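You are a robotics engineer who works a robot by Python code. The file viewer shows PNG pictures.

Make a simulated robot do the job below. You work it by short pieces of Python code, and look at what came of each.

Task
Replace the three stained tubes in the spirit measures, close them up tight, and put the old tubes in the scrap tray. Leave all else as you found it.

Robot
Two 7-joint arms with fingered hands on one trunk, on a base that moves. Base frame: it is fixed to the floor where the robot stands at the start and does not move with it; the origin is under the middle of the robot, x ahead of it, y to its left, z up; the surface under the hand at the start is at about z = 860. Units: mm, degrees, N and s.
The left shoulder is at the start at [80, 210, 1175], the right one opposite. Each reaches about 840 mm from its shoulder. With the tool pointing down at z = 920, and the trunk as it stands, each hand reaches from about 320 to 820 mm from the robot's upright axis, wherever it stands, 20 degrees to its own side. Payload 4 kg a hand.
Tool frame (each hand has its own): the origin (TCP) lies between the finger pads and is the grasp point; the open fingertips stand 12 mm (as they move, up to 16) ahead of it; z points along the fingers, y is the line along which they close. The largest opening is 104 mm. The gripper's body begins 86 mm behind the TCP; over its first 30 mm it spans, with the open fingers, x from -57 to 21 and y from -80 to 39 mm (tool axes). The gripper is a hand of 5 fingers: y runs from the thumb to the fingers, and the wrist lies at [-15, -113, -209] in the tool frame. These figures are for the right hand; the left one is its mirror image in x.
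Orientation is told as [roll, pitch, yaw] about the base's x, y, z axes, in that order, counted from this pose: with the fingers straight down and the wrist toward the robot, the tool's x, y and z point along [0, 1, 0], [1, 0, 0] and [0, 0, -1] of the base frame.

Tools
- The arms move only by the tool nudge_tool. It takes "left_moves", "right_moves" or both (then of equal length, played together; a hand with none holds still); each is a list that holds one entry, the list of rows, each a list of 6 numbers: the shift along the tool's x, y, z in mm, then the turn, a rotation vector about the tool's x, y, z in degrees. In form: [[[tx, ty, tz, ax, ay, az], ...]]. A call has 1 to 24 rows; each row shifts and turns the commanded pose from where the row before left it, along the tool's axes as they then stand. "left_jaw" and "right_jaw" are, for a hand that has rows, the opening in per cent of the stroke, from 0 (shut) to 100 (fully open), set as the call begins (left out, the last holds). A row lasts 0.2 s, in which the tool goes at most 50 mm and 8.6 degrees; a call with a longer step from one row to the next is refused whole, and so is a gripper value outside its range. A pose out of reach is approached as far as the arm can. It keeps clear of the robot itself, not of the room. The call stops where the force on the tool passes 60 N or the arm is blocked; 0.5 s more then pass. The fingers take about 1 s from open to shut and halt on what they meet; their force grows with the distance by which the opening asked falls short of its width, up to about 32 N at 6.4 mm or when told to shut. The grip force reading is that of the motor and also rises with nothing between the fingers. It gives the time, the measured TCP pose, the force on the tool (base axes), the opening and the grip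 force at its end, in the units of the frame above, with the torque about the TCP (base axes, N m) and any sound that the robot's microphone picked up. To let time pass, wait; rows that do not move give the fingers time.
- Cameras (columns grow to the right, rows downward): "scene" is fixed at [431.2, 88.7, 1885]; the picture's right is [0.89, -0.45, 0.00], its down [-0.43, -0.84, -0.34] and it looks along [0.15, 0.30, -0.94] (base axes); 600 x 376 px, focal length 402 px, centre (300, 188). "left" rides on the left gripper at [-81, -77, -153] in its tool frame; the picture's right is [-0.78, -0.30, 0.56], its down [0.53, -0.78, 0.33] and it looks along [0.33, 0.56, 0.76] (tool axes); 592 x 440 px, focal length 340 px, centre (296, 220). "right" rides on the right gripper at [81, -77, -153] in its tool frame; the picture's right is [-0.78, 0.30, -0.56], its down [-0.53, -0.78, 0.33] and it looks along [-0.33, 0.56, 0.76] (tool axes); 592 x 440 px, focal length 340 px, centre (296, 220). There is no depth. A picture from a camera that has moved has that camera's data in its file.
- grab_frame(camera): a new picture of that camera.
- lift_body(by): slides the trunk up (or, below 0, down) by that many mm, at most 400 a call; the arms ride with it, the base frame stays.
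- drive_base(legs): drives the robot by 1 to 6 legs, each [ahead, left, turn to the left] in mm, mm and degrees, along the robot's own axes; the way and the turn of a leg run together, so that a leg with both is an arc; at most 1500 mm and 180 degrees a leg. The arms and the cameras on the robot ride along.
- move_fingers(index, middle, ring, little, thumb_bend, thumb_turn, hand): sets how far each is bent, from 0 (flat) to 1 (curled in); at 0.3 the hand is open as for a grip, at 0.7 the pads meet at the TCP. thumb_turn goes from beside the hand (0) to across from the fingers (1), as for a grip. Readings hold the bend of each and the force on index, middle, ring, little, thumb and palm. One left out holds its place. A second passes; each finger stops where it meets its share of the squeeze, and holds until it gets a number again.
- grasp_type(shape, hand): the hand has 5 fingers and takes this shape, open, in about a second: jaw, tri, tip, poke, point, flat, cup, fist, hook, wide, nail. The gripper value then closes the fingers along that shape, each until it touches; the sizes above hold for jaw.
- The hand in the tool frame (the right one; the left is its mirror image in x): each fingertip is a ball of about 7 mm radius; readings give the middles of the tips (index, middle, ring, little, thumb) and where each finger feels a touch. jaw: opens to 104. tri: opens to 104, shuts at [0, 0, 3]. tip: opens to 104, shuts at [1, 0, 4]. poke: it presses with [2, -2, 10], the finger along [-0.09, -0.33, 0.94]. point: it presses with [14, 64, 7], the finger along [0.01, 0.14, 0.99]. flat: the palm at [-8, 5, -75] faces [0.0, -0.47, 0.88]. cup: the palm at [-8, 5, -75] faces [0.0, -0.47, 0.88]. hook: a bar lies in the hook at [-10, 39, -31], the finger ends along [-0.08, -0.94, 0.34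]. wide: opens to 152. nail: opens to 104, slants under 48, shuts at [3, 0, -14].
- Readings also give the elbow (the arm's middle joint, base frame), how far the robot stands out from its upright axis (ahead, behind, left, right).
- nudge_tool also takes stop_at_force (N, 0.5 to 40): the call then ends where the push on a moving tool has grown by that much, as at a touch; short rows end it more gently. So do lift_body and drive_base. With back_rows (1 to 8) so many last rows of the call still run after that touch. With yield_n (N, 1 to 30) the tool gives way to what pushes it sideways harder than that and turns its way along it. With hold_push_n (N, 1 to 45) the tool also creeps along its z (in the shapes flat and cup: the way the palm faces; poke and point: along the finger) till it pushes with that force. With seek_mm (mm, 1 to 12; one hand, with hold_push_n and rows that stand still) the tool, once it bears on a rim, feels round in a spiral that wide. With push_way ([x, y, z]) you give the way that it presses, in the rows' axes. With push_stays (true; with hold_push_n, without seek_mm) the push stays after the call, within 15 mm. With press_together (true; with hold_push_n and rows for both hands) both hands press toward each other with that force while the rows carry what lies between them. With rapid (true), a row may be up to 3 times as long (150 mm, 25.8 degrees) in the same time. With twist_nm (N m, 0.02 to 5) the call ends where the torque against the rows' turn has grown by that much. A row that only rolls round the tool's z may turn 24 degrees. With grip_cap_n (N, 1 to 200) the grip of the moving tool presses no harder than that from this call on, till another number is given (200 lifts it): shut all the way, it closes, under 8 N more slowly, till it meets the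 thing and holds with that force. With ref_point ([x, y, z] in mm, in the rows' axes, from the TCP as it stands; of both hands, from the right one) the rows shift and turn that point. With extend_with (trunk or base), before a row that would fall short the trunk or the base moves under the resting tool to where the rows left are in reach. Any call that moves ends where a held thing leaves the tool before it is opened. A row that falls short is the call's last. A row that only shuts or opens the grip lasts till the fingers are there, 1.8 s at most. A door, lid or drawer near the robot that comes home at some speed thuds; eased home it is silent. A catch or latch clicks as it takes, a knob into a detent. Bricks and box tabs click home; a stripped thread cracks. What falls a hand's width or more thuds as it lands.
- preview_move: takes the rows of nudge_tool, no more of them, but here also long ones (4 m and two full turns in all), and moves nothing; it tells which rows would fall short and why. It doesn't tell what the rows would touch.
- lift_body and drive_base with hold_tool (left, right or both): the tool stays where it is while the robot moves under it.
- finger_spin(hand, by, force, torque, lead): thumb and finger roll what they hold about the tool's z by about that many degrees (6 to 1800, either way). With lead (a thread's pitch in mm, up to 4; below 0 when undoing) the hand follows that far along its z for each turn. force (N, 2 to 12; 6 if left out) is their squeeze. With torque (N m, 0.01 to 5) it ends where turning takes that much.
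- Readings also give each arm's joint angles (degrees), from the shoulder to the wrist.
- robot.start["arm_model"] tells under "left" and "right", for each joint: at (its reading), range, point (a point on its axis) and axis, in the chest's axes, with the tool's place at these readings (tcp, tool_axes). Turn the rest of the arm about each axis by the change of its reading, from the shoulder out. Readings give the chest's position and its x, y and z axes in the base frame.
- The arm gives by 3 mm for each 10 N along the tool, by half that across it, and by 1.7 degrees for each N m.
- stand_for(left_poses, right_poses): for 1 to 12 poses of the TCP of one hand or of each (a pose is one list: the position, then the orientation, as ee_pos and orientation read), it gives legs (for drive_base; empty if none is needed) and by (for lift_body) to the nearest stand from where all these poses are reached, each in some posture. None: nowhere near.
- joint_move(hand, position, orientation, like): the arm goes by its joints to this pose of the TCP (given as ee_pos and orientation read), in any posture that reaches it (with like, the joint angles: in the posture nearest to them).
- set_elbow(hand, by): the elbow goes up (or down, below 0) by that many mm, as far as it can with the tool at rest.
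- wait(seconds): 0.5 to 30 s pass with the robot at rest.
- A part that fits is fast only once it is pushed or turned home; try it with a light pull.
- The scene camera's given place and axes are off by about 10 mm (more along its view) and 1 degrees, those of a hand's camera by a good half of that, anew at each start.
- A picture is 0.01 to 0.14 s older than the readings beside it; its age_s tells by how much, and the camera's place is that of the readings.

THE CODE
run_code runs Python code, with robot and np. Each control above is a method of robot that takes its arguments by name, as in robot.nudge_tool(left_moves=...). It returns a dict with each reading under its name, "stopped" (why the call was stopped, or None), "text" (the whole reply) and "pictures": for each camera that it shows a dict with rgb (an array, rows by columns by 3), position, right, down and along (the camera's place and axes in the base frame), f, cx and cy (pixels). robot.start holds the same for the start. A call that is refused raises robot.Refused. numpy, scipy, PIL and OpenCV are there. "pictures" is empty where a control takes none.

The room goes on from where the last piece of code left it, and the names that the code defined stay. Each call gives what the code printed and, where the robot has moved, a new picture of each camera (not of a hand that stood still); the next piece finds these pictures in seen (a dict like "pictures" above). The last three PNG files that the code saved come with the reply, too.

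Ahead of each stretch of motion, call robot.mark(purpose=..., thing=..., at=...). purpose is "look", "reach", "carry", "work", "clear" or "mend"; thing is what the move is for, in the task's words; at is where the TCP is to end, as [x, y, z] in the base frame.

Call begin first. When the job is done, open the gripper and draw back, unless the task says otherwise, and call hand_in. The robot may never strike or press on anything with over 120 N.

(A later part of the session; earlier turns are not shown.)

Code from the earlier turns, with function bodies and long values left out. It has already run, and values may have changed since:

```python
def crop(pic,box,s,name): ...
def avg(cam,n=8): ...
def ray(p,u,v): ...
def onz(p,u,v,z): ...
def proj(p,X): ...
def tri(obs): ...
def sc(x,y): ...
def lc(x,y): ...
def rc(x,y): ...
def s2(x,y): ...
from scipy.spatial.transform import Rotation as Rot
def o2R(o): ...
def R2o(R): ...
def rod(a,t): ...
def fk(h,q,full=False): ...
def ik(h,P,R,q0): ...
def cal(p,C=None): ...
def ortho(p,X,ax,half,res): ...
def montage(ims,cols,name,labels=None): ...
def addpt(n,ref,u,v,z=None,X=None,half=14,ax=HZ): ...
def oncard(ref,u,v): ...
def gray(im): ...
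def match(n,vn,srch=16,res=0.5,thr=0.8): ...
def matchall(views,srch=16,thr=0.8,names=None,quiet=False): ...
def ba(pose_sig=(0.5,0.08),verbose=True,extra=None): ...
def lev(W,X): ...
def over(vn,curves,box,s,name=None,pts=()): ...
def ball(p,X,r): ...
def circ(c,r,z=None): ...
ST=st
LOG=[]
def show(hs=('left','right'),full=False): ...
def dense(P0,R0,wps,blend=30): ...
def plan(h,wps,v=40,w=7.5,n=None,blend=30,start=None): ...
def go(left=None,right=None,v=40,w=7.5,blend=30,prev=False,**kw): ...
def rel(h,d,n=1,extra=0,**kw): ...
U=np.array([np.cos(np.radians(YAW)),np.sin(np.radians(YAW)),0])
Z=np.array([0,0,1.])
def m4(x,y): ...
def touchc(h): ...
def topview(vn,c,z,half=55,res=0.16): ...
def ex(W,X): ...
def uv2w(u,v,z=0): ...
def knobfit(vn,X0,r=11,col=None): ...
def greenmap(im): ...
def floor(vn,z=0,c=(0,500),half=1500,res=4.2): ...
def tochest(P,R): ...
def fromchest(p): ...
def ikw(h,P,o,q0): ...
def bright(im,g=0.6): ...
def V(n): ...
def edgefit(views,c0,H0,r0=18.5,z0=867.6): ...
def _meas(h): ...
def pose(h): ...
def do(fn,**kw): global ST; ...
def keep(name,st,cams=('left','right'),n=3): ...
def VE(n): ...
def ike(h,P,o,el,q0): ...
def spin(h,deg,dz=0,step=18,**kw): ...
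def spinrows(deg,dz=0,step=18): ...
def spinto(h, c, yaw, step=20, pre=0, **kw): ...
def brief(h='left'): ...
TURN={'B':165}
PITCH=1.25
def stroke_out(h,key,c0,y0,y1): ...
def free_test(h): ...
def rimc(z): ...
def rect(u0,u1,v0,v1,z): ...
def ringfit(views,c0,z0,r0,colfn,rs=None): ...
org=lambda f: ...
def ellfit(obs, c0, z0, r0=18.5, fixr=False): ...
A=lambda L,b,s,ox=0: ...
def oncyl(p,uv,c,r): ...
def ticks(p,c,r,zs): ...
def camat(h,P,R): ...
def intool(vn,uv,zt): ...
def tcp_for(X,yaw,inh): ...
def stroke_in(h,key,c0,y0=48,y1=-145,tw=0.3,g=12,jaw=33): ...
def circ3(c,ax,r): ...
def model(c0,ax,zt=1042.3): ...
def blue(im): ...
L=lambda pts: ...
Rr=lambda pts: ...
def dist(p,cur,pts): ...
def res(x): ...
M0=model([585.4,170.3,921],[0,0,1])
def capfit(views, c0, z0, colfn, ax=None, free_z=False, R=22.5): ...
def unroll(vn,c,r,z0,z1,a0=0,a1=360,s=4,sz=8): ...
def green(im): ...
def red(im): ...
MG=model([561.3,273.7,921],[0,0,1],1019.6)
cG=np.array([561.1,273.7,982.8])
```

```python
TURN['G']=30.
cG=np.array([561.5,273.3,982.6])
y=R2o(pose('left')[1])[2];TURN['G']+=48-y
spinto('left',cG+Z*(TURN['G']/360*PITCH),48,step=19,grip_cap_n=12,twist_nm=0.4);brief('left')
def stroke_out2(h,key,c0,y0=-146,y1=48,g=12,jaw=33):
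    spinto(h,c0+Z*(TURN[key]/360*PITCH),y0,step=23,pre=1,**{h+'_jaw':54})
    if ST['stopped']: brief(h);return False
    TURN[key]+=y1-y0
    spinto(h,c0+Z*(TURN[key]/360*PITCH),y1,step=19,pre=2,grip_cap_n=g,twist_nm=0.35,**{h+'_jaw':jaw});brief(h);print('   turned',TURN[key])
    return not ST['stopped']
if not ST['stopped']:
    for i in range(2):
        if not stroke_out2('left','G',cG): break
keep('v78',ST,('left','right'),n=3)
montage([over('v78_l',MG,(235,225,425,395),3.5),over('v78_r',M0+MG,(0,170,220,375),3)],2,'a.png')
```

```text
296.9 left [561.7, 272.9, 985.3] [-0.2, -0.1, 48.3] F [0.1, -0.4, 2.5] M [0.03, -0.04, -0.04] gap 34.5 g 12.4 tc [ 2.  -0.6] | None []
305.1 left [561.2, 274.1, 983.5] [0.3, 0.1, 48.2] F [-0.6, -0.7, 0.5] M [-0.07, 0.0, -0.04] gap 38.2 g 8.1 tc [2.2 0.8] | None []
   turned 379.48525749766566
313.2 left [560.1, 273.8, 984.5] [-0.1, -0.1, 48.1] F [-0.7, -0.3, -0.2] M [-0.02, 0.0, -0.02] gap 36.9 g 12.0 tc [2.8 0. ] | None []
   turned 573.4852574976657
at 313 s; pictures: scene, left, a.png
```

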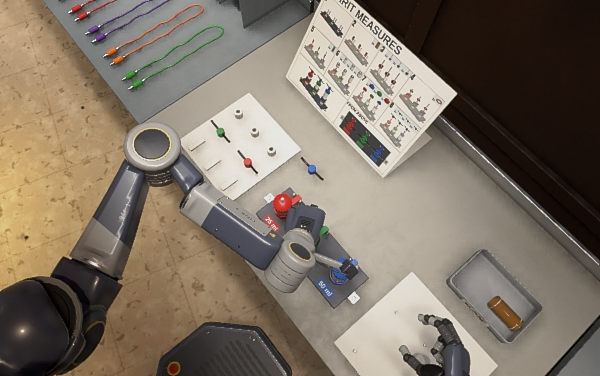

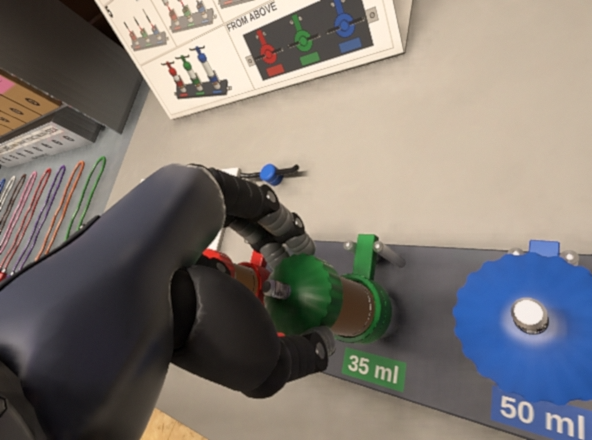

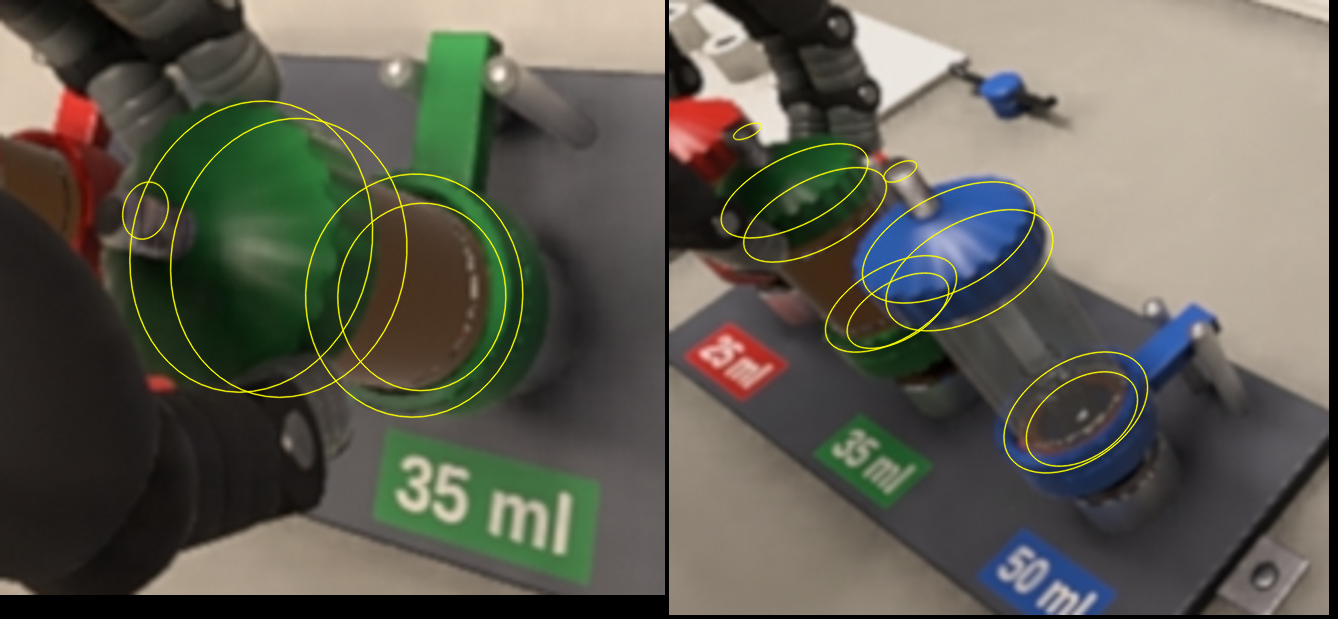

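```python
for i in range(2):
    if not stroke_out2('left','G',cG): break
keep('v79',ST,('left','right'),n=3)
montage([over('v79_l',MG,(235,225,425,395),3.5),over('v79_r',M0+MG,(0,170,220,375),3)],2,'a.png')
```

```text
321.3 left [562.1, 273.3, 986.1] [0.0, 0.1, 47.9] F [0.1, -1.4, 1.1] M [0.02, 0.0, -0.03] gap 37.3 g 11.7 tc [ 2.7 -0.1] | None []
   turned 767.4852574976657
330.2 left [561.7, 274.2, 987.3] [0.0, 0.2, 48.2] F [0.7, 0.7, 1.0] M [0.03, -0.01, -0.04] gap 36.8 g 11.8 tc [ 2.2 -0.1] | None []
   turned 961.4852574976657
at 330 s; pictures: scene, a.png
```

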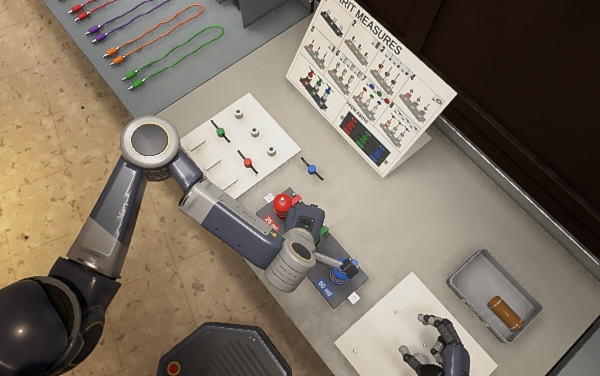

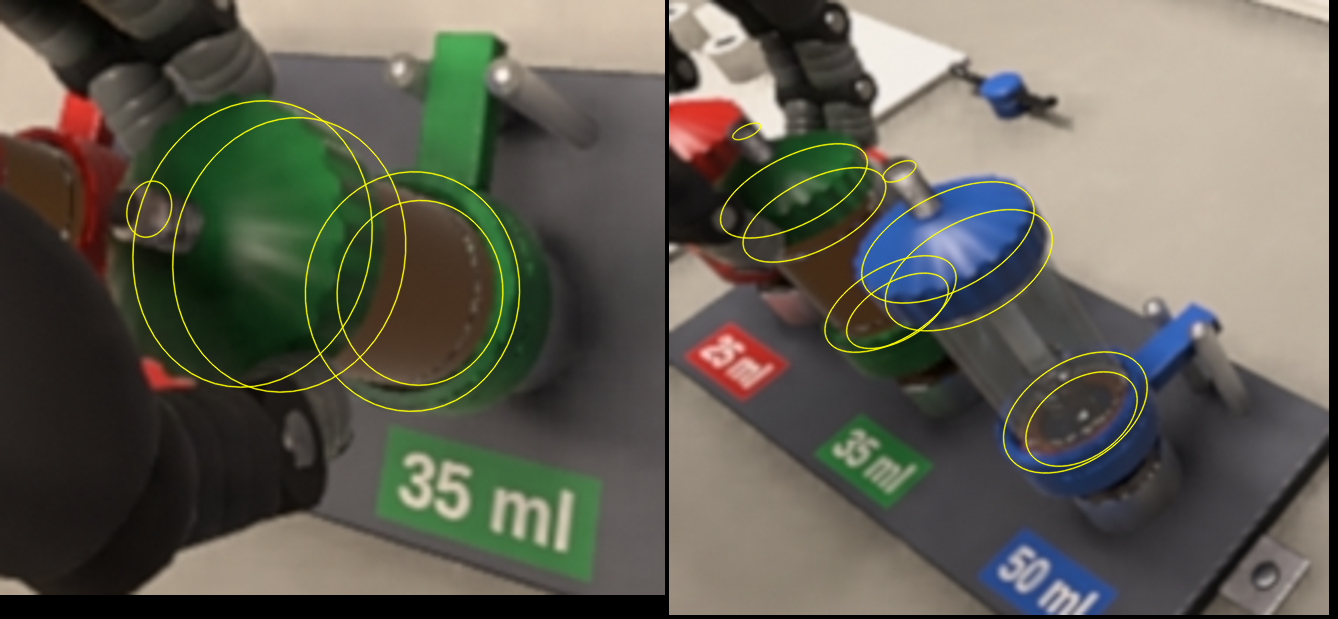

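```python
ok=stroke_out2('left','G',cG+Z*0.3,y0=-148,y1=52,g=10,jaw=35)
if ok:
    robot.mark(purpose='carry',thing='green cap: lift off the spindle',at=[561.5,273.3,1040])
    rel('left',[0,0,6],n=3,stop_at_force=3);brief('left')
keep('v80',ST,('left','right'),n=3)
montage([over('v79_l',MG,(235,225,425,395),3),over('v80_l',MG,(235,225,425,395),3),over('v79_r',MG,(0,190,130,320),4),over('v80_r',MG,(0,190,130,320),4)],2,'a.png')
```

```text
338.7 left [560.6, 273.5, 986.9] [0.0, 0.1, 52.2] F [-0.2, 0.0, 0.6] M [0.0, -0.02, 0.01] gap 38.0 g 5.4 tc [-0.  -1.2] | None []
   turned 1161.4852574976658
339.8 left [562.1, 273.8, 993.4] [0.1, 0.3, 52.0] F [-0.3, 0.0, 0.1] M [0.04, 0.05, -0.01] gap 37.9 g 7.7 tc [-0.  -1.9] | None []
at 340 s; pictures: scene, left, a.png
```

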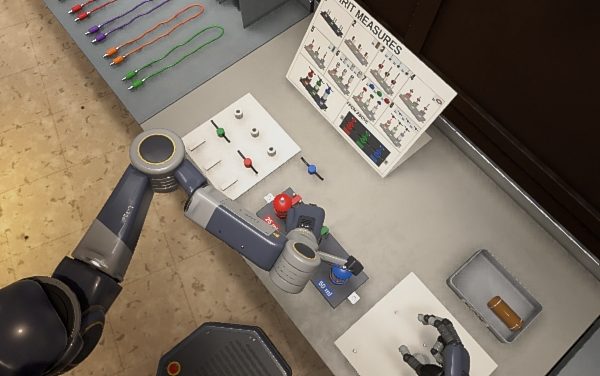

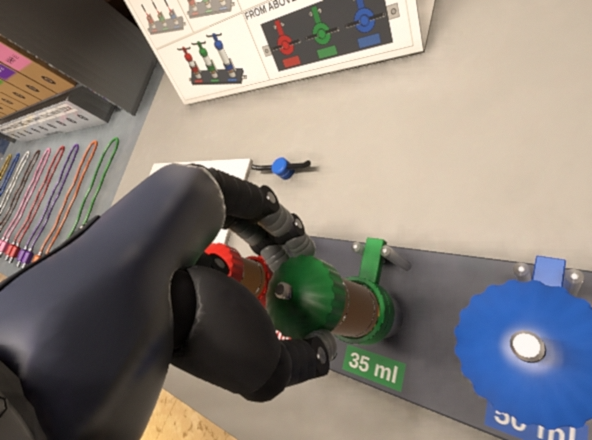

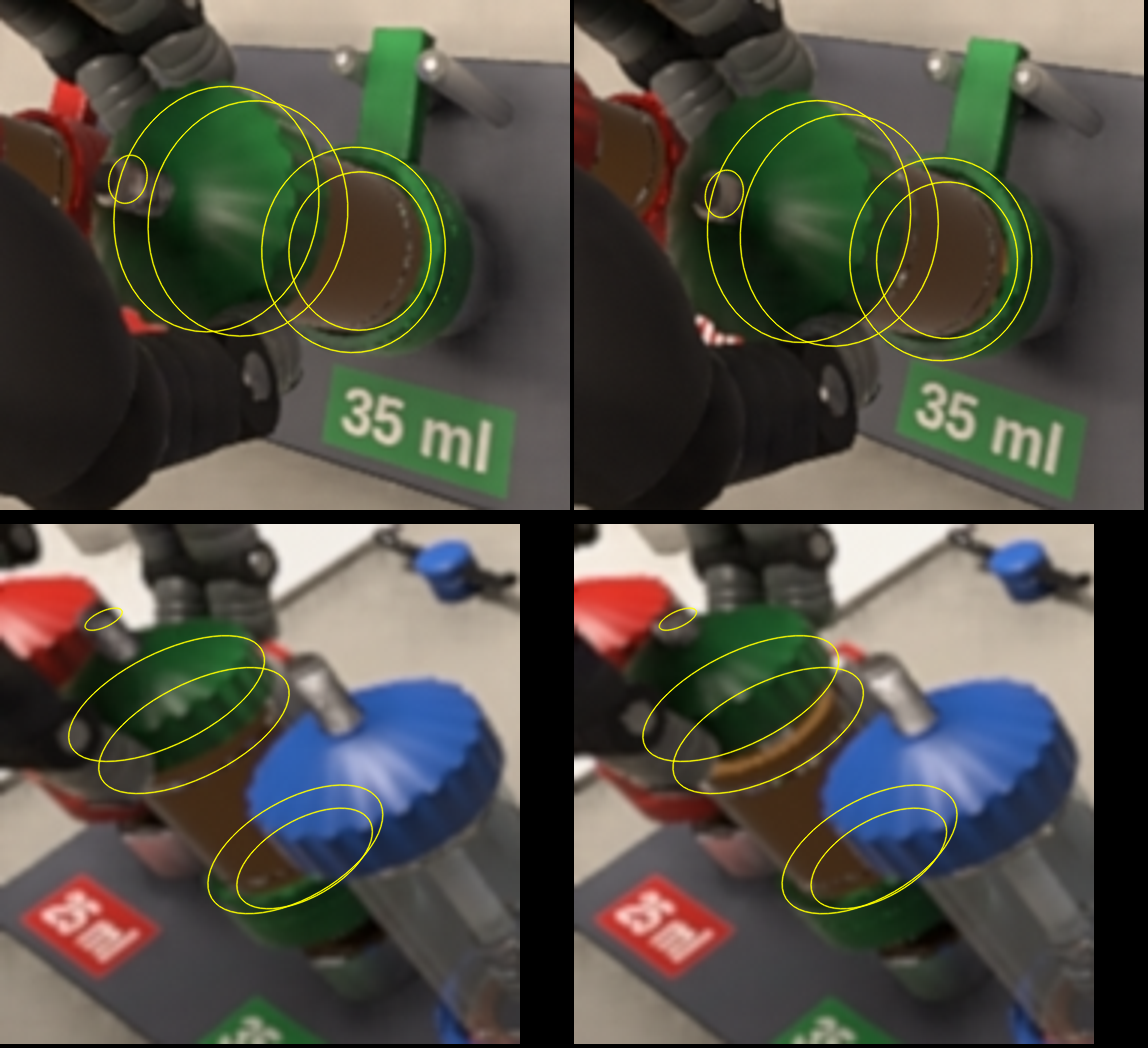

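```python
for fn,kw,st in LOG:
    if 186<st['time']<226: print(st['time'],fn,{k:v for k,v in kw.items() if 'moves' not in k},st['right_ee_pos'],st['right_orientation'],st['right_ft_force'],st['right_finger_gap'],st['right_finger_force'],np.round(st['right_joint angles']).tolist(),(st['stopped'] or '')[:40])
LW=uv2w(650,380,1060)
go(left=[([561.8,273.6,1045],52),(LW,-25)],right=[([640,10,1045],(40,-8,27)),([625,120,1105],(15,-3,38)),([561.5,273.3,1090],45),([561.5,273.3,1030],45)],prev=True)
```

```text
186.7 nudge_tool {} [584.9, 165.6, 974.0] [75.1, -0.1, -17.1] [-0.3, 0.3, 0.6] 27.6 17.9 [-94.0, 53.0, 122.0, 102.0, 45.0, -47.0, -22.0] 
190.1 nudge_tool {} [584.5, 165.4, 972.5] [75.1, 0.0, -17.2] [-0.2, -0.9, 0.7] 27.6 18.0 [-94.0, 54.0, 122.0, 103.0, 44.0, -47.0, -21.0] 
191.2 nudge_tool {'stop_at_force': 5, 'grip_cap_n': 12} [584.4, 166.3, 984.8] [75.0, 0.0, -17.2] [-1.0, -0.8, -0.7] 28.0 11.7 [-94.0, 55.0, 121.0, 105.0, 41.0, -48.0, -19.0] 
192.9 nudge_tool {} [585.4, 165.6, 1096.4] [75.0, 0.0, -17.2] [1.1, -0.2, 0.0] 28.1 11.4 [-90.0, 70.0, 109.0, 119.0, 16.0, -55.0, -8.0] 
197.1 nudge_tool {} [901.9, -67.0, 916.1] [-14.9, -0.2, 12.6] [0.6, 0.2, 0.1] 28.1 11.6 [-5.0, 68.0, 42.0, 22.0, -46.0, -46.0, -12.0] 
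198.3 nudge_tool {} [902.6, -66.0, 896.3] [-15.0, -0.2, 12.6] [0.3, 0.3, 0.0] 28.1 12.3 [-3.0, 68.0, 41.0, 18.0, -47.0, -43.0, -10.0] 
199.8 nudge_tool {'stop_at_force': 2.5} [903.3, -67.9, 887.7] [-15.0, -0.2, 12.6] [-0.2, 0.3, 0.7] 28.2 12.0 [-2.0, 68.0, 40.0, 16.0, -48.0, -42.0, -8.0] stopped in row 5 (right hand): the force
201.4 nudge_tool {'right_jaw': 50} [901.8, -66.2, 887.9] [-14.9, -0.2, 12.6] [0.0, -0.9, -0.5] 51.8 0.0 [-2.0, 68.0, 40.0, 16.0, -48.0, -42.0, -8.0] 
204.5 nudge_tool {'right_jaw': 56} [592.8, -7.0, 961.1] [0.2, -0.1, 30.1] [-1.0, -0.1, -1.0] 58.3 0.1 [-54.0, 33.0, 66.0, 113.0, -10.0, -94.0, -38.0] 
205.6 nudge_tool {} [591.0, -4.8, 927.0] [0.2, -0.1, 30.1] [-0.2, 0.2, 0.5] 58.3 0.0 [-58.0, 27.0, 70.0, 110.0, -5.0, -88.0, -36.0] 
207.3 nudge_tool {'right_jaw': 24, 'grip_cap_n': 9} [591.0, -5.0, 927.1] [0.2, -0.1, 30.1] [0.2, -1.0, 0.6] 30.9 9.9 [-58.0, 27.0, 70.0, 110.0, -5.0, -88.0, -36.0] 
209.8 nudge_tool {} [586.0, 172.2, 1104.6] [0.0, 0.2, 30.1] [0.2, -0.1, 0.4] 30.2 9.2 [-58.0, 60.0, 40.0, 96.0, -38.0, -101.0, -17.0] 
211.6 nudge_tool {} [582.8, 172.8, 989.7] [0.0, 0.2, 30.1] [0.4, 0.2, -0.4] 30.2 8.6 [-64.0, 43.0, 47.0, 96.0, -28.0, -86.0, -12.0] 
212.4 nudge_tool {} [585.6, 172.6, 987.9] [0.0, 0.2, 30.1] [-0.2, -0.1, -0.1] 30.2 8.6 [-64.0, 43.0, 48.0, 96.0, -28.0, -86.0, -12.0] 
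214.2 nudge_tool {'stop_at_force': 2.5} [586.6, 172.9, 980.7] [0.0, 0.2, 30.1] [0.0, -0.2, 0.9] 30.2 9.3 [-64.0, 42.0, 48.0, 95.0, -27.0, -85.0, -11.0] stopped in row 6 (right hand): the force
216.1 nudge_tool {'right_jaw': 52} [586.0, 172.4, 980.6] [0.0, 0.2, 30.1] [0.1, 1.1, 0.4] 53.1 0.0 [-64.0, 42.0, 48.0, 95.0, -27.0, -85.0, -11.0] 
218.6 nudge_tool {} [629.0, 4.8, 1045.9] [44.9, -0.1, 25.1] [0.1, -0.5, -0.4] 53.2 0.1 [-30.0, 74.0, 90.0, 94.0, -21.0, -116.0, -48.0] 
224.9 joint_move {'hand': 'right', 'position': [642.7132637711562, -6.682856621838653, 1035.0], 'orientation': [45.0, -10.0, 25.0], 'like': [47.0, 32.0, -34.7, 93.1, 70.8, -78.8, 1.8]} [642.8, -6.2, 1033.9] [45.1, -10.0, 25.2] [0.8, 0.4, -1.1] 53.2 0.2 [71.0, 63.0, -86.0, 93.0, 106.0, -44.0, 2.0] 
13 every row is in reach
left fingertips at the last pose, as now bent (base frame): [[566.0, 497.0, 1057.0], [575.0, 513.0, 1057.0], [553.0, 540.0, 1122.0], [557.0, 551.0, 1128.0], [521.0, 528.0, 1058.0]]
right fingertips at the last pose, as now bent (base frame): [[579.0, 305.0, 1026.0], [592.0, 292.0, 1026.0], [574.0, 252.0, 1085.0], [580.0, 243.0, 1091.0], [537.0, 250.0, 1027.0]]
at 340 s; pictures: scene
```

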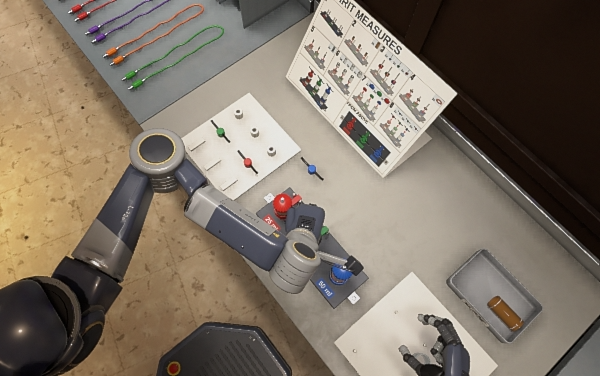

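```python
def poses_of(h,rows):
    P,R=pose(h);P=P.copy();out=[]
    for r in rows:
        P=P+R@np.array(r[:3]);R=R@Rot.from_rotvec(np.radians(r[3:])).as_matrix();out.append((P,R))
    return out
def hpts(h,P,R):
    s=1 if h=='right' else -1
    L=np.array([[0,0,0],[0,40,-30],[-40*s,40,-60],[0,-50,-60],[-15*s,-20,-100],[81*s,-77,-153],[40*s,-85,-170],[-15*s,-65,-155],[-15*s,-113,-209]],float)
    return P+L@R.T
def clear2(left,right,v=40,w=7.5,blend=30):
    n=max(len(plan('left',left,v,w,blend=blend)),len(plan('right',right,v,w,blend=blend)))
    A=poses_of('left',plan('left',left,v,w,n=n,blend=blend));B=poses_of('right',plan('right',right,v,w,n=n,blend=blend))
    for a,b in zip(A,B):
        d=np.linalg.norm(hpts('left',*a)[:,None]-hpts('right',*b)[None],axis=2).min()
        print(a[0].round(),b[0].round(),R2o(b[1]).round() if hasattr(R2o(b[1]),'round') else R2o(b[1]),round(d))
Lp=[([561.8,273.6,1048],52),(uv2w(640,250,1060),15),(LW,-25)]
Rp=[([635,60,1085],(28,-6,32)),([590,190,1095],(8,-2,41)),([561.5,273.3,1085],45),([561.5,273.3,1035],45)]
clear2(Lp,Rp,blend=20)
go(left=Lp,right=Rp,blend=20,prev=True)
```

```text
[ 562.  274. 1015.] [ 641.    5. 1045.] [42. -9. 27.] 211
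[ 562.  284. 1047.] [ 639.   27. 1061.] [36. -8. 29.] 210
[ 564.  306. 1051.] [ 636.   49. 1077.] [31. -7. 31.] 206
[ 565.  328. 1054.] [ 629.   77. 1086.] [25. -6. 33.] 192
[ 566.  351. 1056.] [ 619.  106. 1089.] [21. -5. 35.] 179
[ 567.  373. 1059.] [ 609.  136. 1091.] [16. -4. 37.] 167
[ 566.  396. 1060.] [ 599.  165. 1093.] [12. -3. 39.] 159
[ 563.  420. 1060.] [ 588.  195. 1094.] [ 8. -2. 41.] 153
[ 560.  443. 1060.] [ 578.  224. 1091.] [ 5. -1. 43.] 150
[ 556.  467. 1060.] [ 568.  254. 1087.] [ 2. -1. 44.] 150
[ 552.  491. 1060.] [ 562.  273. 1068.] [ 0. -0. 45.] 161
[ 550.  508. 1060.] [ 562.  273. 1044.] [ 0.  0. 45.] 188
[ 549.  516. 1060.] [ 562.  273. 1035.] [ 0.  0. 45.] 199
13 every row is in reach
left fingertips at the last pose, as now bent (base frame): [[566.0, 497.0, 1057.0], [575.0, 513.0, 1057.0], [553.0, 540.0, 1122.0], [557.0, 551.0, 1128.0], [521.0, 528.0, 1058.0]]
right fingertips at the last pose, as now bent (base frame): [[579.0, 305.0, 1031.0], [592.0, 292.0, 1031.0], [574.0, 252.0, 1090.0], [580.0, 243.0, 1096.0], [537.0, 250.0, 1032.0]]
at 340 s; pictures: scene
```

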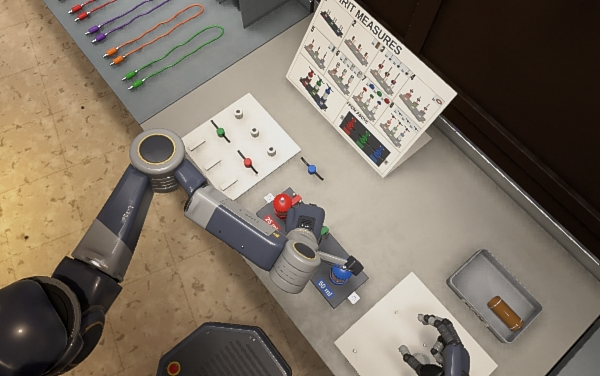

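```python
robot.mark(purpose='carry',thing='green cap: lift off and hold aside',at=LW.tolist())
go(left=[([562,273.7,1032],52)],v=20);brief('left')
robot.mark(purpose='reach',thing='stained tube of the 35 ml measure',at=[561.5,273.3,961])
Lp=[([562,290,1052],48),(uv2w(640,250,1060),15),(LW,-25)]
Rp=[([635,60,1085],(28,-6,32)),([590,190,1095],(8,-2,41)),([561.5,273.3,1085],45),([561.5,273.3,1015],45)]
go(left=Lp,right=Rp,blend=25,right_jaw=54);brief('left');brief('right');show(('right',),True)
keep('v81',ST,('left','right'),n=4)
def tubem(c,z0,z1,r=18.7): return [circ(c,r,z0),circ(c,r,z1)]
montage([over('v81_r',tubem(cG,921,972)+[circ(cG,4,1010),circ(cG,23,925.5)],(170,225,360,395),4)],1,'a.png')
```

```text
340.7 left [561.4, 274.2, 1032.4] [0.0, 0.2, 51.9] F [0.2, 0.0, 0.2] M [0.01, 0.02, -0.03] gap 36.6 g 4.3 tc [-0.  -1.2] | None []
344.3 left [548.3, 515.6, 1062.2] [0.0, -0.2, -24.6] F [0.1, -0.1, 0.5] M [-0.05, 0.01, 0.01] gap 35.3 g 2.5 tc [-0.6 -1.3] | None []
344.3 right [563.0, 275.2, 1016.1] [-0.2, 0.0, 45.0] F [0.1, 0.3, 0.9] M [0.02, 0.04, 0.01] gap 55.4 g 0.0 tc [0.3 0.3] | None []
t 344.3 stopped: None
  right [563.0, 275.2, 1016.1] [-0.2, 0.0, 45.0] F [0.1, 0.3, 0.9] M [0.02, 0.04, 0.01] gap 55.4 grip 0.0 [0.0, 0.0, 0.0, 0.1, 0.1, 0.1]
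   tips [[8.5, 35.6, 3.9], [-8.8, 35.4, 4.3], [-25.4, -7.7, -55.6], [-35.8, -9.0, -60.3], [-0.1, -35.9, 3.9]] q [1.5, 94.6, -102.5, 81.6, 64.3, -55.5, 59.6] elb [515.6, -110.2, 1288.3]
   > left_touch: [[-6.3, 18.7, 3.2], [7.8, 19.8, 5.0], -, -, [1.2, -23.6, 3.4]]
   > left joints allow a turn about the tool's z of: [80.0, -200.0]
   > right joints allow a turn about the tool's z of: [110.0, -110.0]
at 344 s; pictures: scene, right, left, a.png
```

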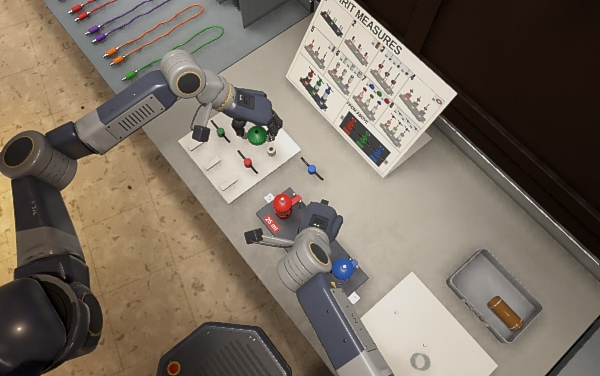

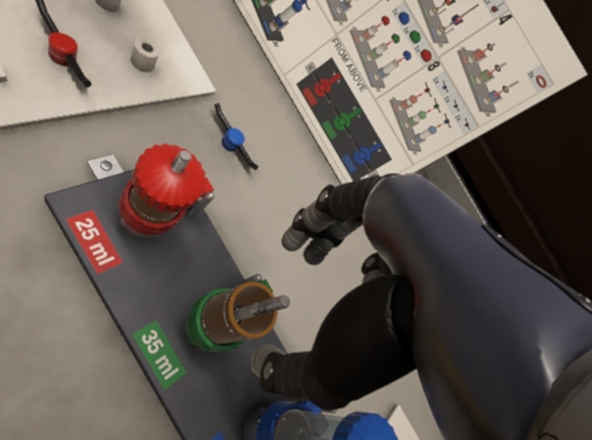

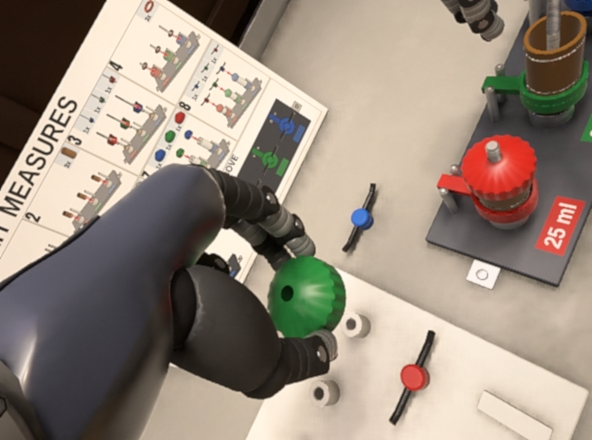

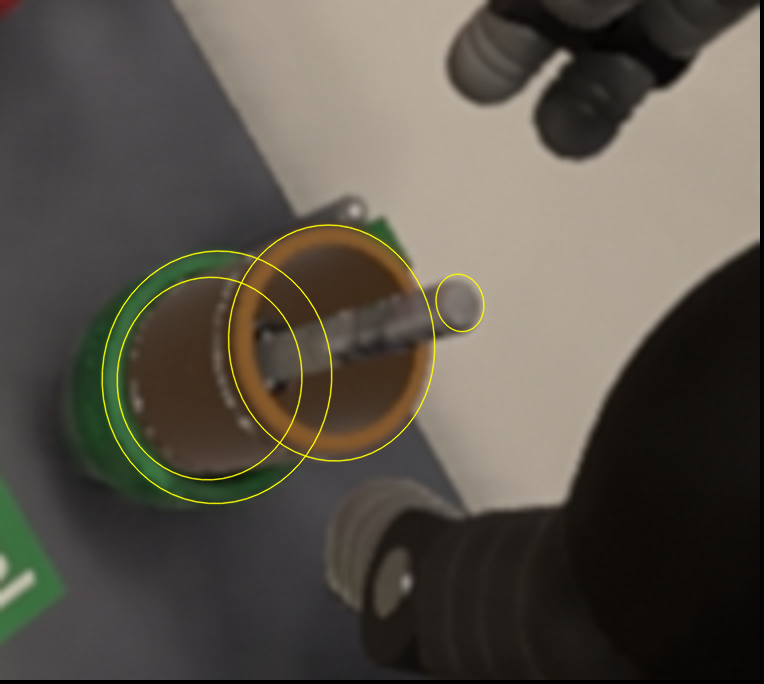

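```python
def both(right_rows,**kw):
    return do('nudge_tool',right_moves=[right_rows],left_moves=[[[0]*6]*len(right_rows)],**kw)
tG=np.array([561.6,273.7,961.5])
both(plan('right',[(tG,45)],v=20),left_jaw=29,grip_cap_n=9);brief('left');brief('right')
if not ST['stopped']:
    do('nudge_tool',right_moves=[[[0]*6]],right_jaw=22,grip_cap_n=9);brief('right');show(('right',),True)
keep('v82',ST,('left','right'),n=3)
montage([OLD['v82_r']['rgb'],OLD['v82_l']['rgb']],2,'a.png')
TG=uv2w(858,-214,0);print(TG)
go(right=[(tG+Z*105,45),([640,250,1085],38),(np.r_[TG[:2],1010],13),(np.r_[TG[:2],925],13)],prev=True)
```

```text
345.6 left [548.0, 515.6, 1061.6] [-0.1, -0.2, -25.1] F [0.8, -0.3, 0.2] M [0.02, 0.02, 0.01] gap 35.4 g 8.7 tc [-1.2 -1.4] | None []
345.6 right [561.0, 273.0, 961.0] [-0.2, 0.0, 45.0] F [-0.6, -0.8, -0.5] M [0.03, -0.02, -0.01] gap 55.4 g 0.1 tc [0.3 0.3] | None []
346.9 right [561.0, 272.6, 961.0] [-0.2, 0.0, 45.0] F [-0.4, 0.7, 0.2] M [-0.05, -0.05, -0.01] gap 31.0 g 9.7 tc [ 1.1 -0.4] | None []
t 346.9 stopped: None
  right [561.0, 272.6, 961.0] [-0.2, 0.0, 45.0] F [-0.4, 0.7, 0.2] M [-0.05, -0.05, -0.01] gap 31.0 grip 9.7 [4.0, 3.9, 0.1, 0.0, 7.6, 0.1]
   tips [[8.6, 21.4, 5.4], [-8.1, 20.7, 3.5], [-24.3, -6.7, -59.9], [-35.2, -7.3, -66.2], [-1.0, -23.3, 2.8]] q [0.8, 87.7, -105.7, 79.9, 56.5, -52.2, 62.9] elb [516.3, -110.7, 1253.0]
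   > left_mean force: [-0.04, -0.02, -0.37]
   > left_touch: [[-6.4, 18.6, 3.6], [8.1, 20.4, 4.2], -, -, [0.3, -22.6, 2.2]]
   > right_mean force: [0.17, -0.01, 0.14]
   > right_touch: [[6.8, 16.0, 4.3], [-7.4, 15.5, 2.8], -, -, [-0.4, -17.8, 3.7]]
   > right joints allow a turn about the tool's z of: [110.0, -110.0]
[884.12062944 -17.05029602   0.        ]
18 every row is in reach
right fingertips at the last pose, as now bent (base frame): [[902.0, -3.0, 920.0], [906.0, -19.0, 921.0], [883.0, -42.0, 984.0], [884.0, -52.0, 990.0], [861.0, -22.0, 921.0]]
at 347 s; pictures: scene, right, a.png
```

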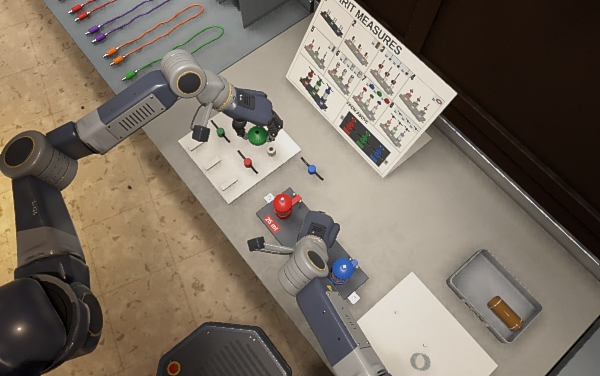

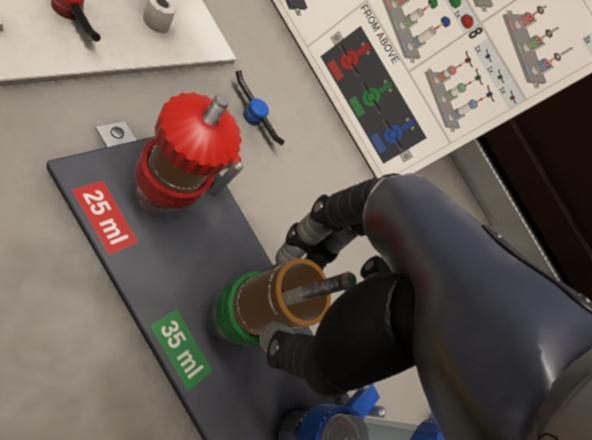

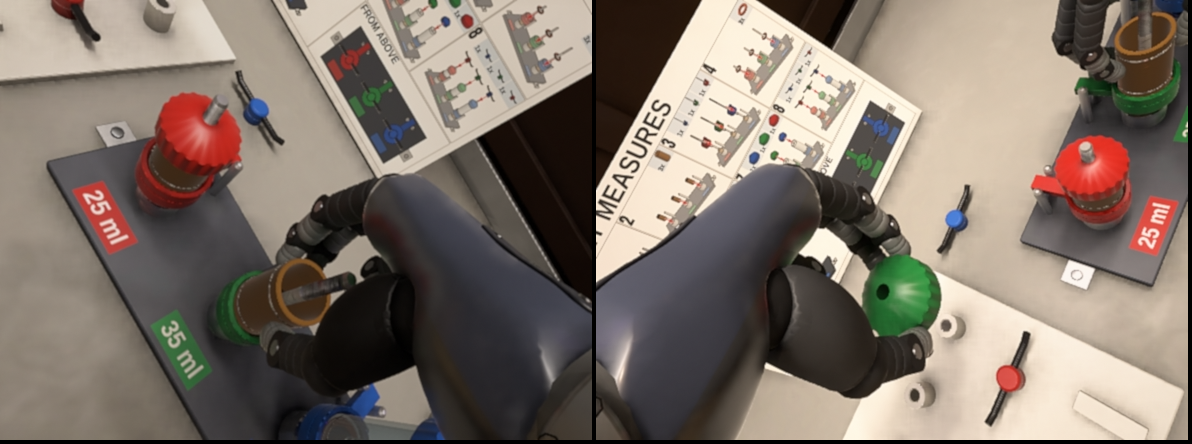

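```python
TG=uv2w(862,-213,905.5)
robot.mark(purpose='carry',thing='stained 35 ml tube to the scrap tray',at=TG.tolist())
rel('right',[0.5,0.5,10],n=3,stop_at_force=4);brief('right')
keep('v83',ST,('left','right'),n=2)
montage([np.array(crop(OLD['v82_l'],(462,0,592,140),4,'a.png')),np.array(crop(OLD['v83_l'],(462,0,592,140),4,'a.png')),np.array(crop(OLD['v83_r'],(190,235,350,375),4,'a.png'))],3,'a.png')
```

```text
347.9 right [562.3, 273.9, 970.9] [-0.2, 0.0, 45.0] F [-0.1, 0.1, -0.4] M [0.01, -0.01, -0.01] gap 29.0 g 9.3 tc [-1.2 -0.8] | None []
at 348 s; pictures: scene, right, a.png
```

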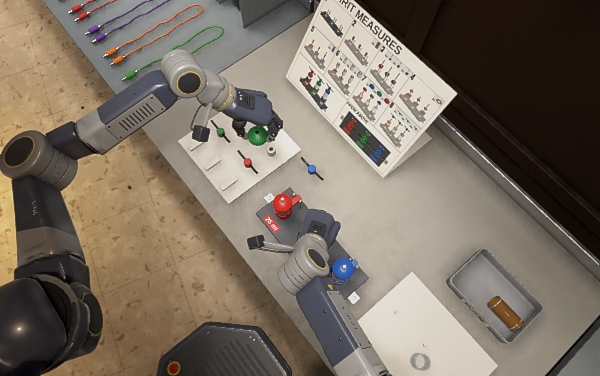

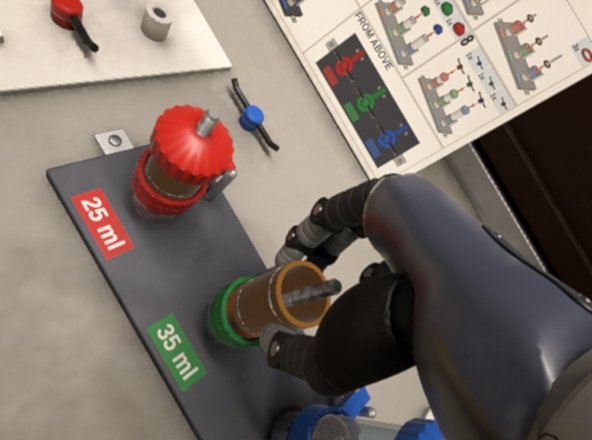

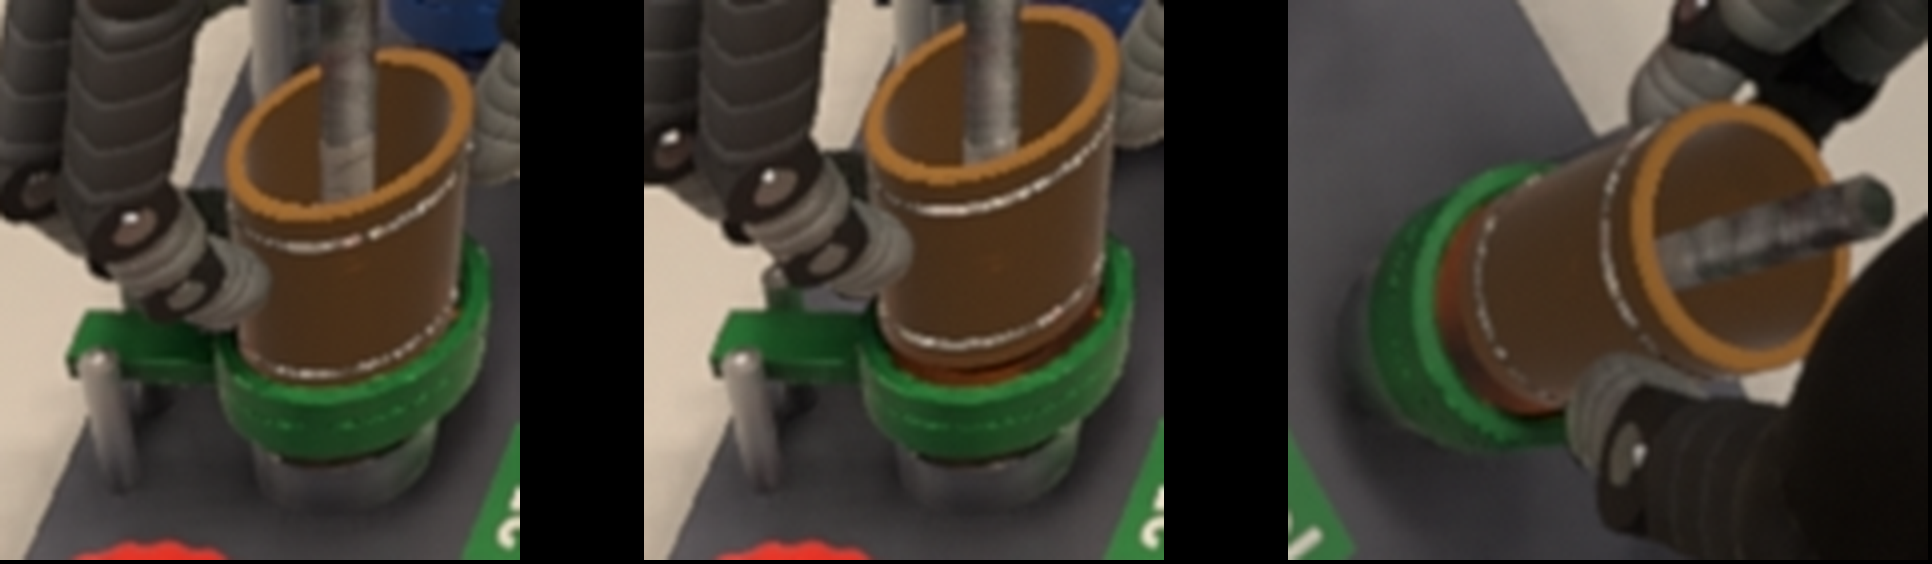

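```python
go(right=[([562,273.7,1085],45),([650,240,1088],38),(np.r_[TG[:2],1000]-U*12,13),(np.r_[TG[:2],945],13)],blend=18,v=38);brief('right');show(('right',),True)
keep('v84',ST,('left','right'),n=3)
box=[uv2w(813,-145,893),uv2w(930,-145,893),uv2w(930,-320,893),uv2w(813,-320,893),uv2w(813,-145,893)]
montage([over('v84_r',[box,circ(TG,18.7,865)],(0,0,592,440),2)],1,'a.png')
```

```text
352.0 right [888.0, -16.9, 942.9] [0.0, 0.0, 13.0] F [0.0, -0.2, 0.4] M [0.02, -0.01, 0.0] gap 28.8 g 8.2 tc [-1.1 -0.3] | None []
t 352.0 stopped: None
  right [888.0, -16.9, 942.9] [0.0, 0.0, 13.0] F [0.0, -0.2, 0.4] M [0.02, -0.01, 0.0] gap 28.8 grip 8.2 [3.6, 4.1, 0.1, 0.0, 7.8, 0.1]
   tips [[8.7, 20.0, 3.9], [-8.8, 20.9, 4.4], [-25.5, -3.8, -65.9], [-36.4, -4.8, -71.1], [-1.1, -22.8, 3.1]] q [17.3, 80.2, -93.0, 27.6, 79.0, -43.5, 14.9] elb [515.4, -191.3, 1207.7]
   > left_touch: [[-5.8, 19.2, 4.4], [8.9, 19.8, 4.1], -, -, [1.1, -23.1, 2.7]]
   > right_touch: [[7.0, 16.0, 4.2], [-8.3, 15.7, 4.5], -, -, [-1.2, -18.1, 3.1]]
   > right joints allow a turn about the tool's z of: [40.0, -20.0]
at 352 s; pictures: scene, right, a.png
```

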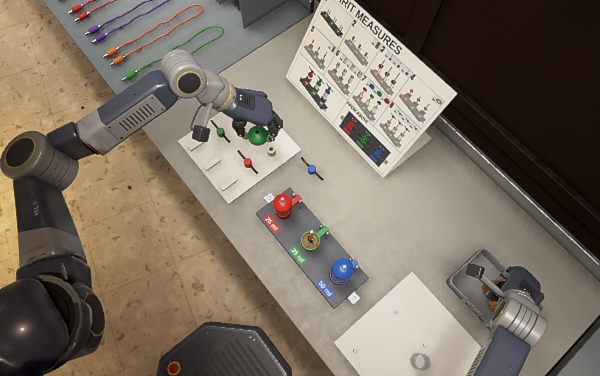

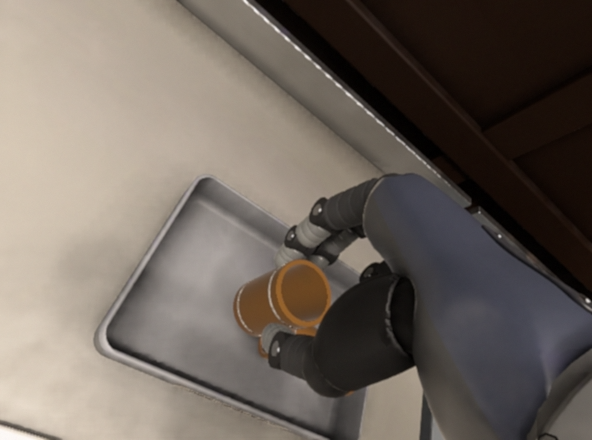

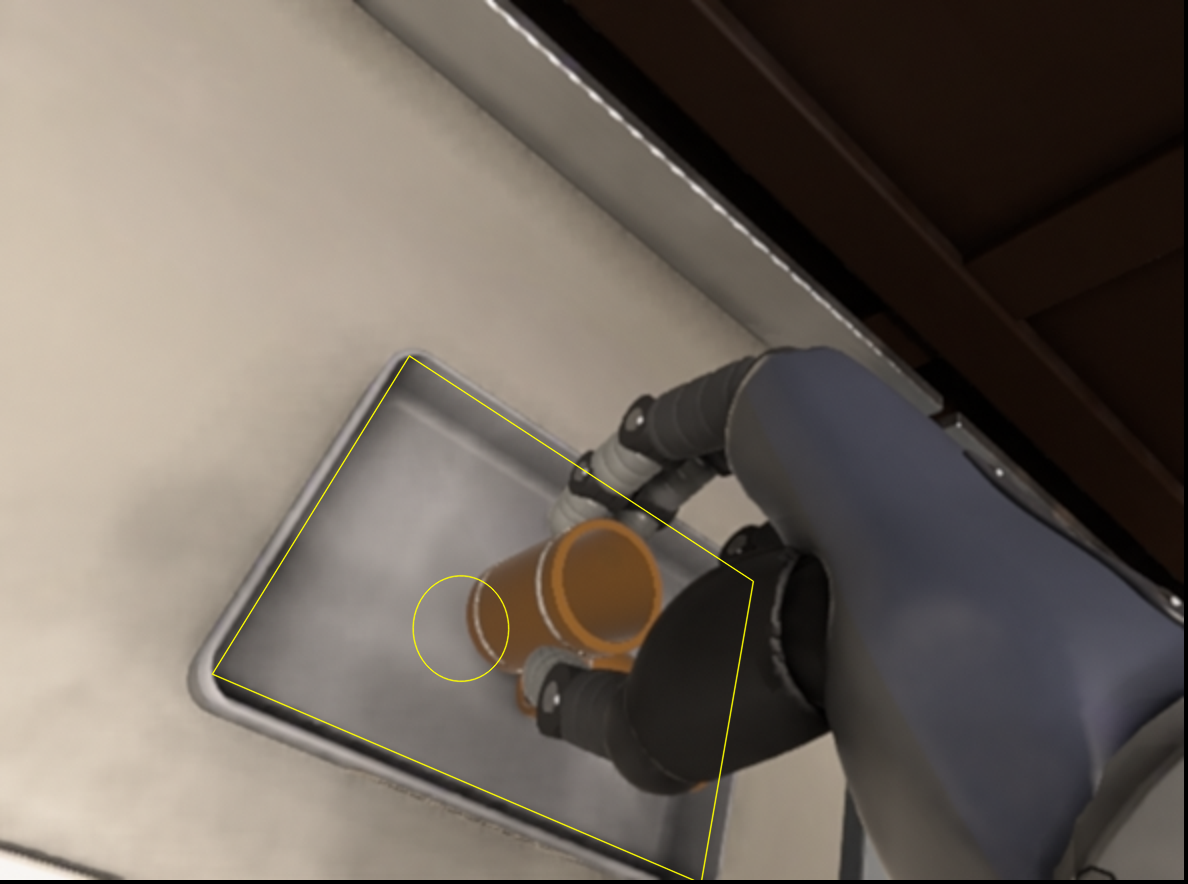

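```python
go(right=[(np.r_[TG[:2],912],13)],v=20)
rel('right',[0,0,-10],n=5,stop_at_force=2.5);brief('right')
if ST['stopped']:
    robot.mark(purpose='clear',thing='stained 35 ml tube',at=(TG+Z*50).tolist())
    do('nudge_tool',right_moves=[[[0]*6]],right_jaw=46);brief('right')
nG=np.array([588.5,-105.0,906.5])
go(right=[(np.r_[TG[:2],975]-U*8,13),([700,-75,985],25),(np.r_[nG[:2],975],35),(np.r_[nG[:2],945],35)],prev=True)
keep('v85',ST,('right',),n=2)
```

```text
354.8 right [887.1, -13.6, 902.2] [0.0, -0.2, 13.0] F [-1.0, 0.2, 1.5] M [0.01, -0.04, 0.02] gap 28.2 g 8.8 tc [-1.1 -0.3] | None []
12 every row is in reach
right fingertips at the last pose, as now bent (base frame): [[599.0, -86.0, 941.0], [610.0, -100.0, 941.0], [599.0, -127.0, 1011.0], [605.0, -138.0, 1016.0], [569.0, -118.0, 942.0]]
at 355 s; pictures: scene, right
```

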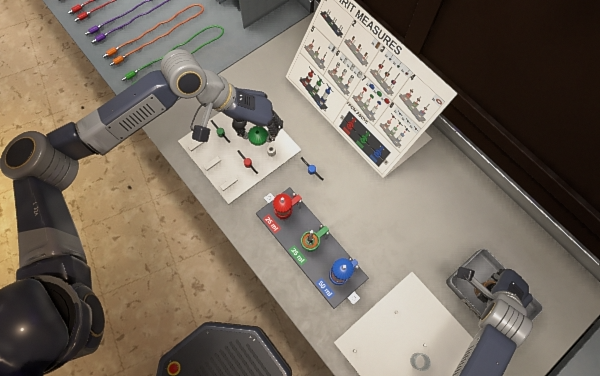

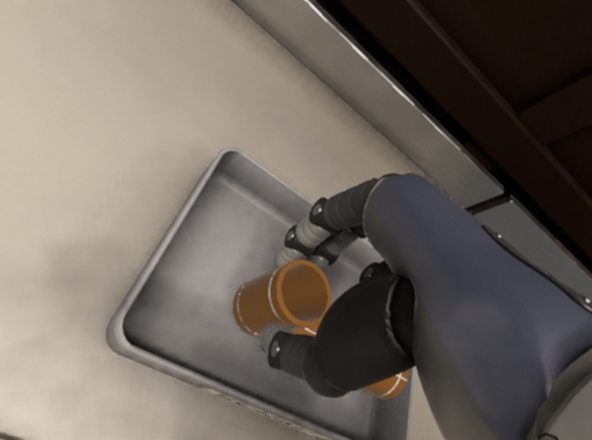

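```python
rel('right',[0,0,-3],n=2,stop_at_force=1.5);brief('right')
if ST['stopped'] or ST['right_ft_force'][2]>1.5:
    robot.mark(purpose='clear',thing='stained 35 ml tube',at=(TG+Z*60).tolist())
    do('nudge_tool',right_moves=[[[0]*6]],right_jaw=46);brief('right')
keep('v85',ST,('right',),n=2)
```

```text
355.8 right [887.0, -13.2, 902.3] [0.0, -0.1, 12.9] F [-0.8, -0.6, 1.2] M [0.0, -0.03, -0.02] gap 28.0 g 9.2 tc [-1.1 -0.3] | stopped in row 2 (right hand): the force on the tool changed by as much as  []
357.2 right [887.1, -13.2, 901.7] [0.0, -0.1, 12.9] F [0.5, 0.7, -0.1] M [0.02, -0.01, 0.03] gap 47.6 g 0.1 tc [1.2 0.2] | None []
at 357 s; pictures: scene, right
```

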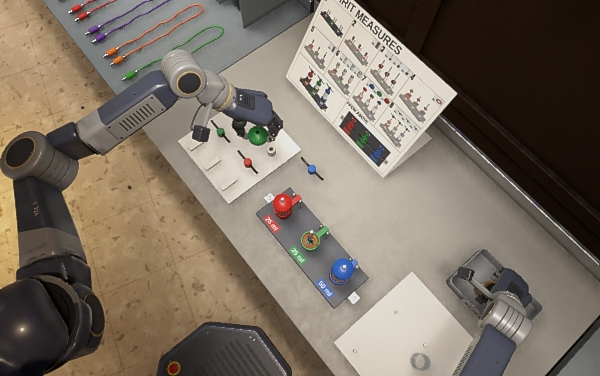

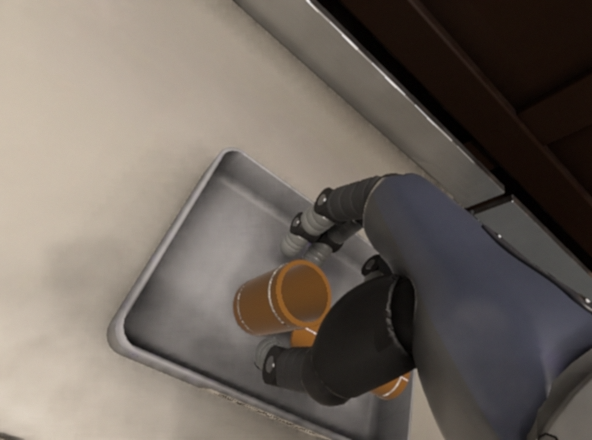

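```python
P=pose('right')[0]
path=[(np.r_[P[:2],975]-U*3,13),([700,-75,985],30),(np.r_[nG[:2],980],42),(np.r_[nG[:2],945],42)]
go(right=path+[(nG,42)],prev=True)
robot.mark(purpose='reach',thing='new tube for the 35 ml measure',at=nG.tolist())
go(right=path,right_jaw=53,blend=25);brief('right');show(('right',),True)
keep('v86',ST,('right',),n=4)
print(edgefit(['v86_r'],nG[:2],50))
montage([over('v86_r',tubem(nG,867.7,918.5),(150,215,370,395),4)],1,'a.png')
```

```text
13 every row is in reach
right fingertips at the last pose, as now bent (base frame): [[606.0, -79.0, 903.0], [618.0, -92.0, 903.0], [600.0, -130.0, 964.0], [607.0, -138.0, 970.0], [565.0, -128.0, 904.0]]
360.7 right [589.8, -107.4, 946.0] [0.0, 0.1, 42.0] F [-0.2, 0.7, 0.4] M [0.01, 0.0, 0.01] gap 53.5 g 0.1 tc [-2.4  0.4] | None []
t 360.7 stopped: None
  right [589.8, -107.4, 946.0] [0.0, 0.1, 42.0] F [-0.2, 0.7, 0.4] M [0.01, 0.0, 0.01] gap 53.5 grip 0.1 [0.0, 0.0, 0.1, 0.0, 0.1, 0.0]
   tips [[8.9, 33.7, 4.3], [-8.8, 35.0, 4.5], [-25.1, -6.8, -55.1], [-37.0, -8.9, -62.2], [-0.7, -34.7, 2.7]] q [77.5, 80.8, -106.4, 109.9, 70.1, -41.2, 8.7] elb [327.6, -425.1, 1212.2]
   > left_touch: [[-6.3, 20.4, 3.5], [8.1, 19.9, 3.6], -, -, [-0.1, -23.4, 2.7]]
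   > right joints allow a turn about the tool's z of: [150.0, -180.0]
(array([ 588.9, -103.6,   46.5,   18. ]), np.float64(-19.0))
at 361 s; pictures: scene, right, a.png
```

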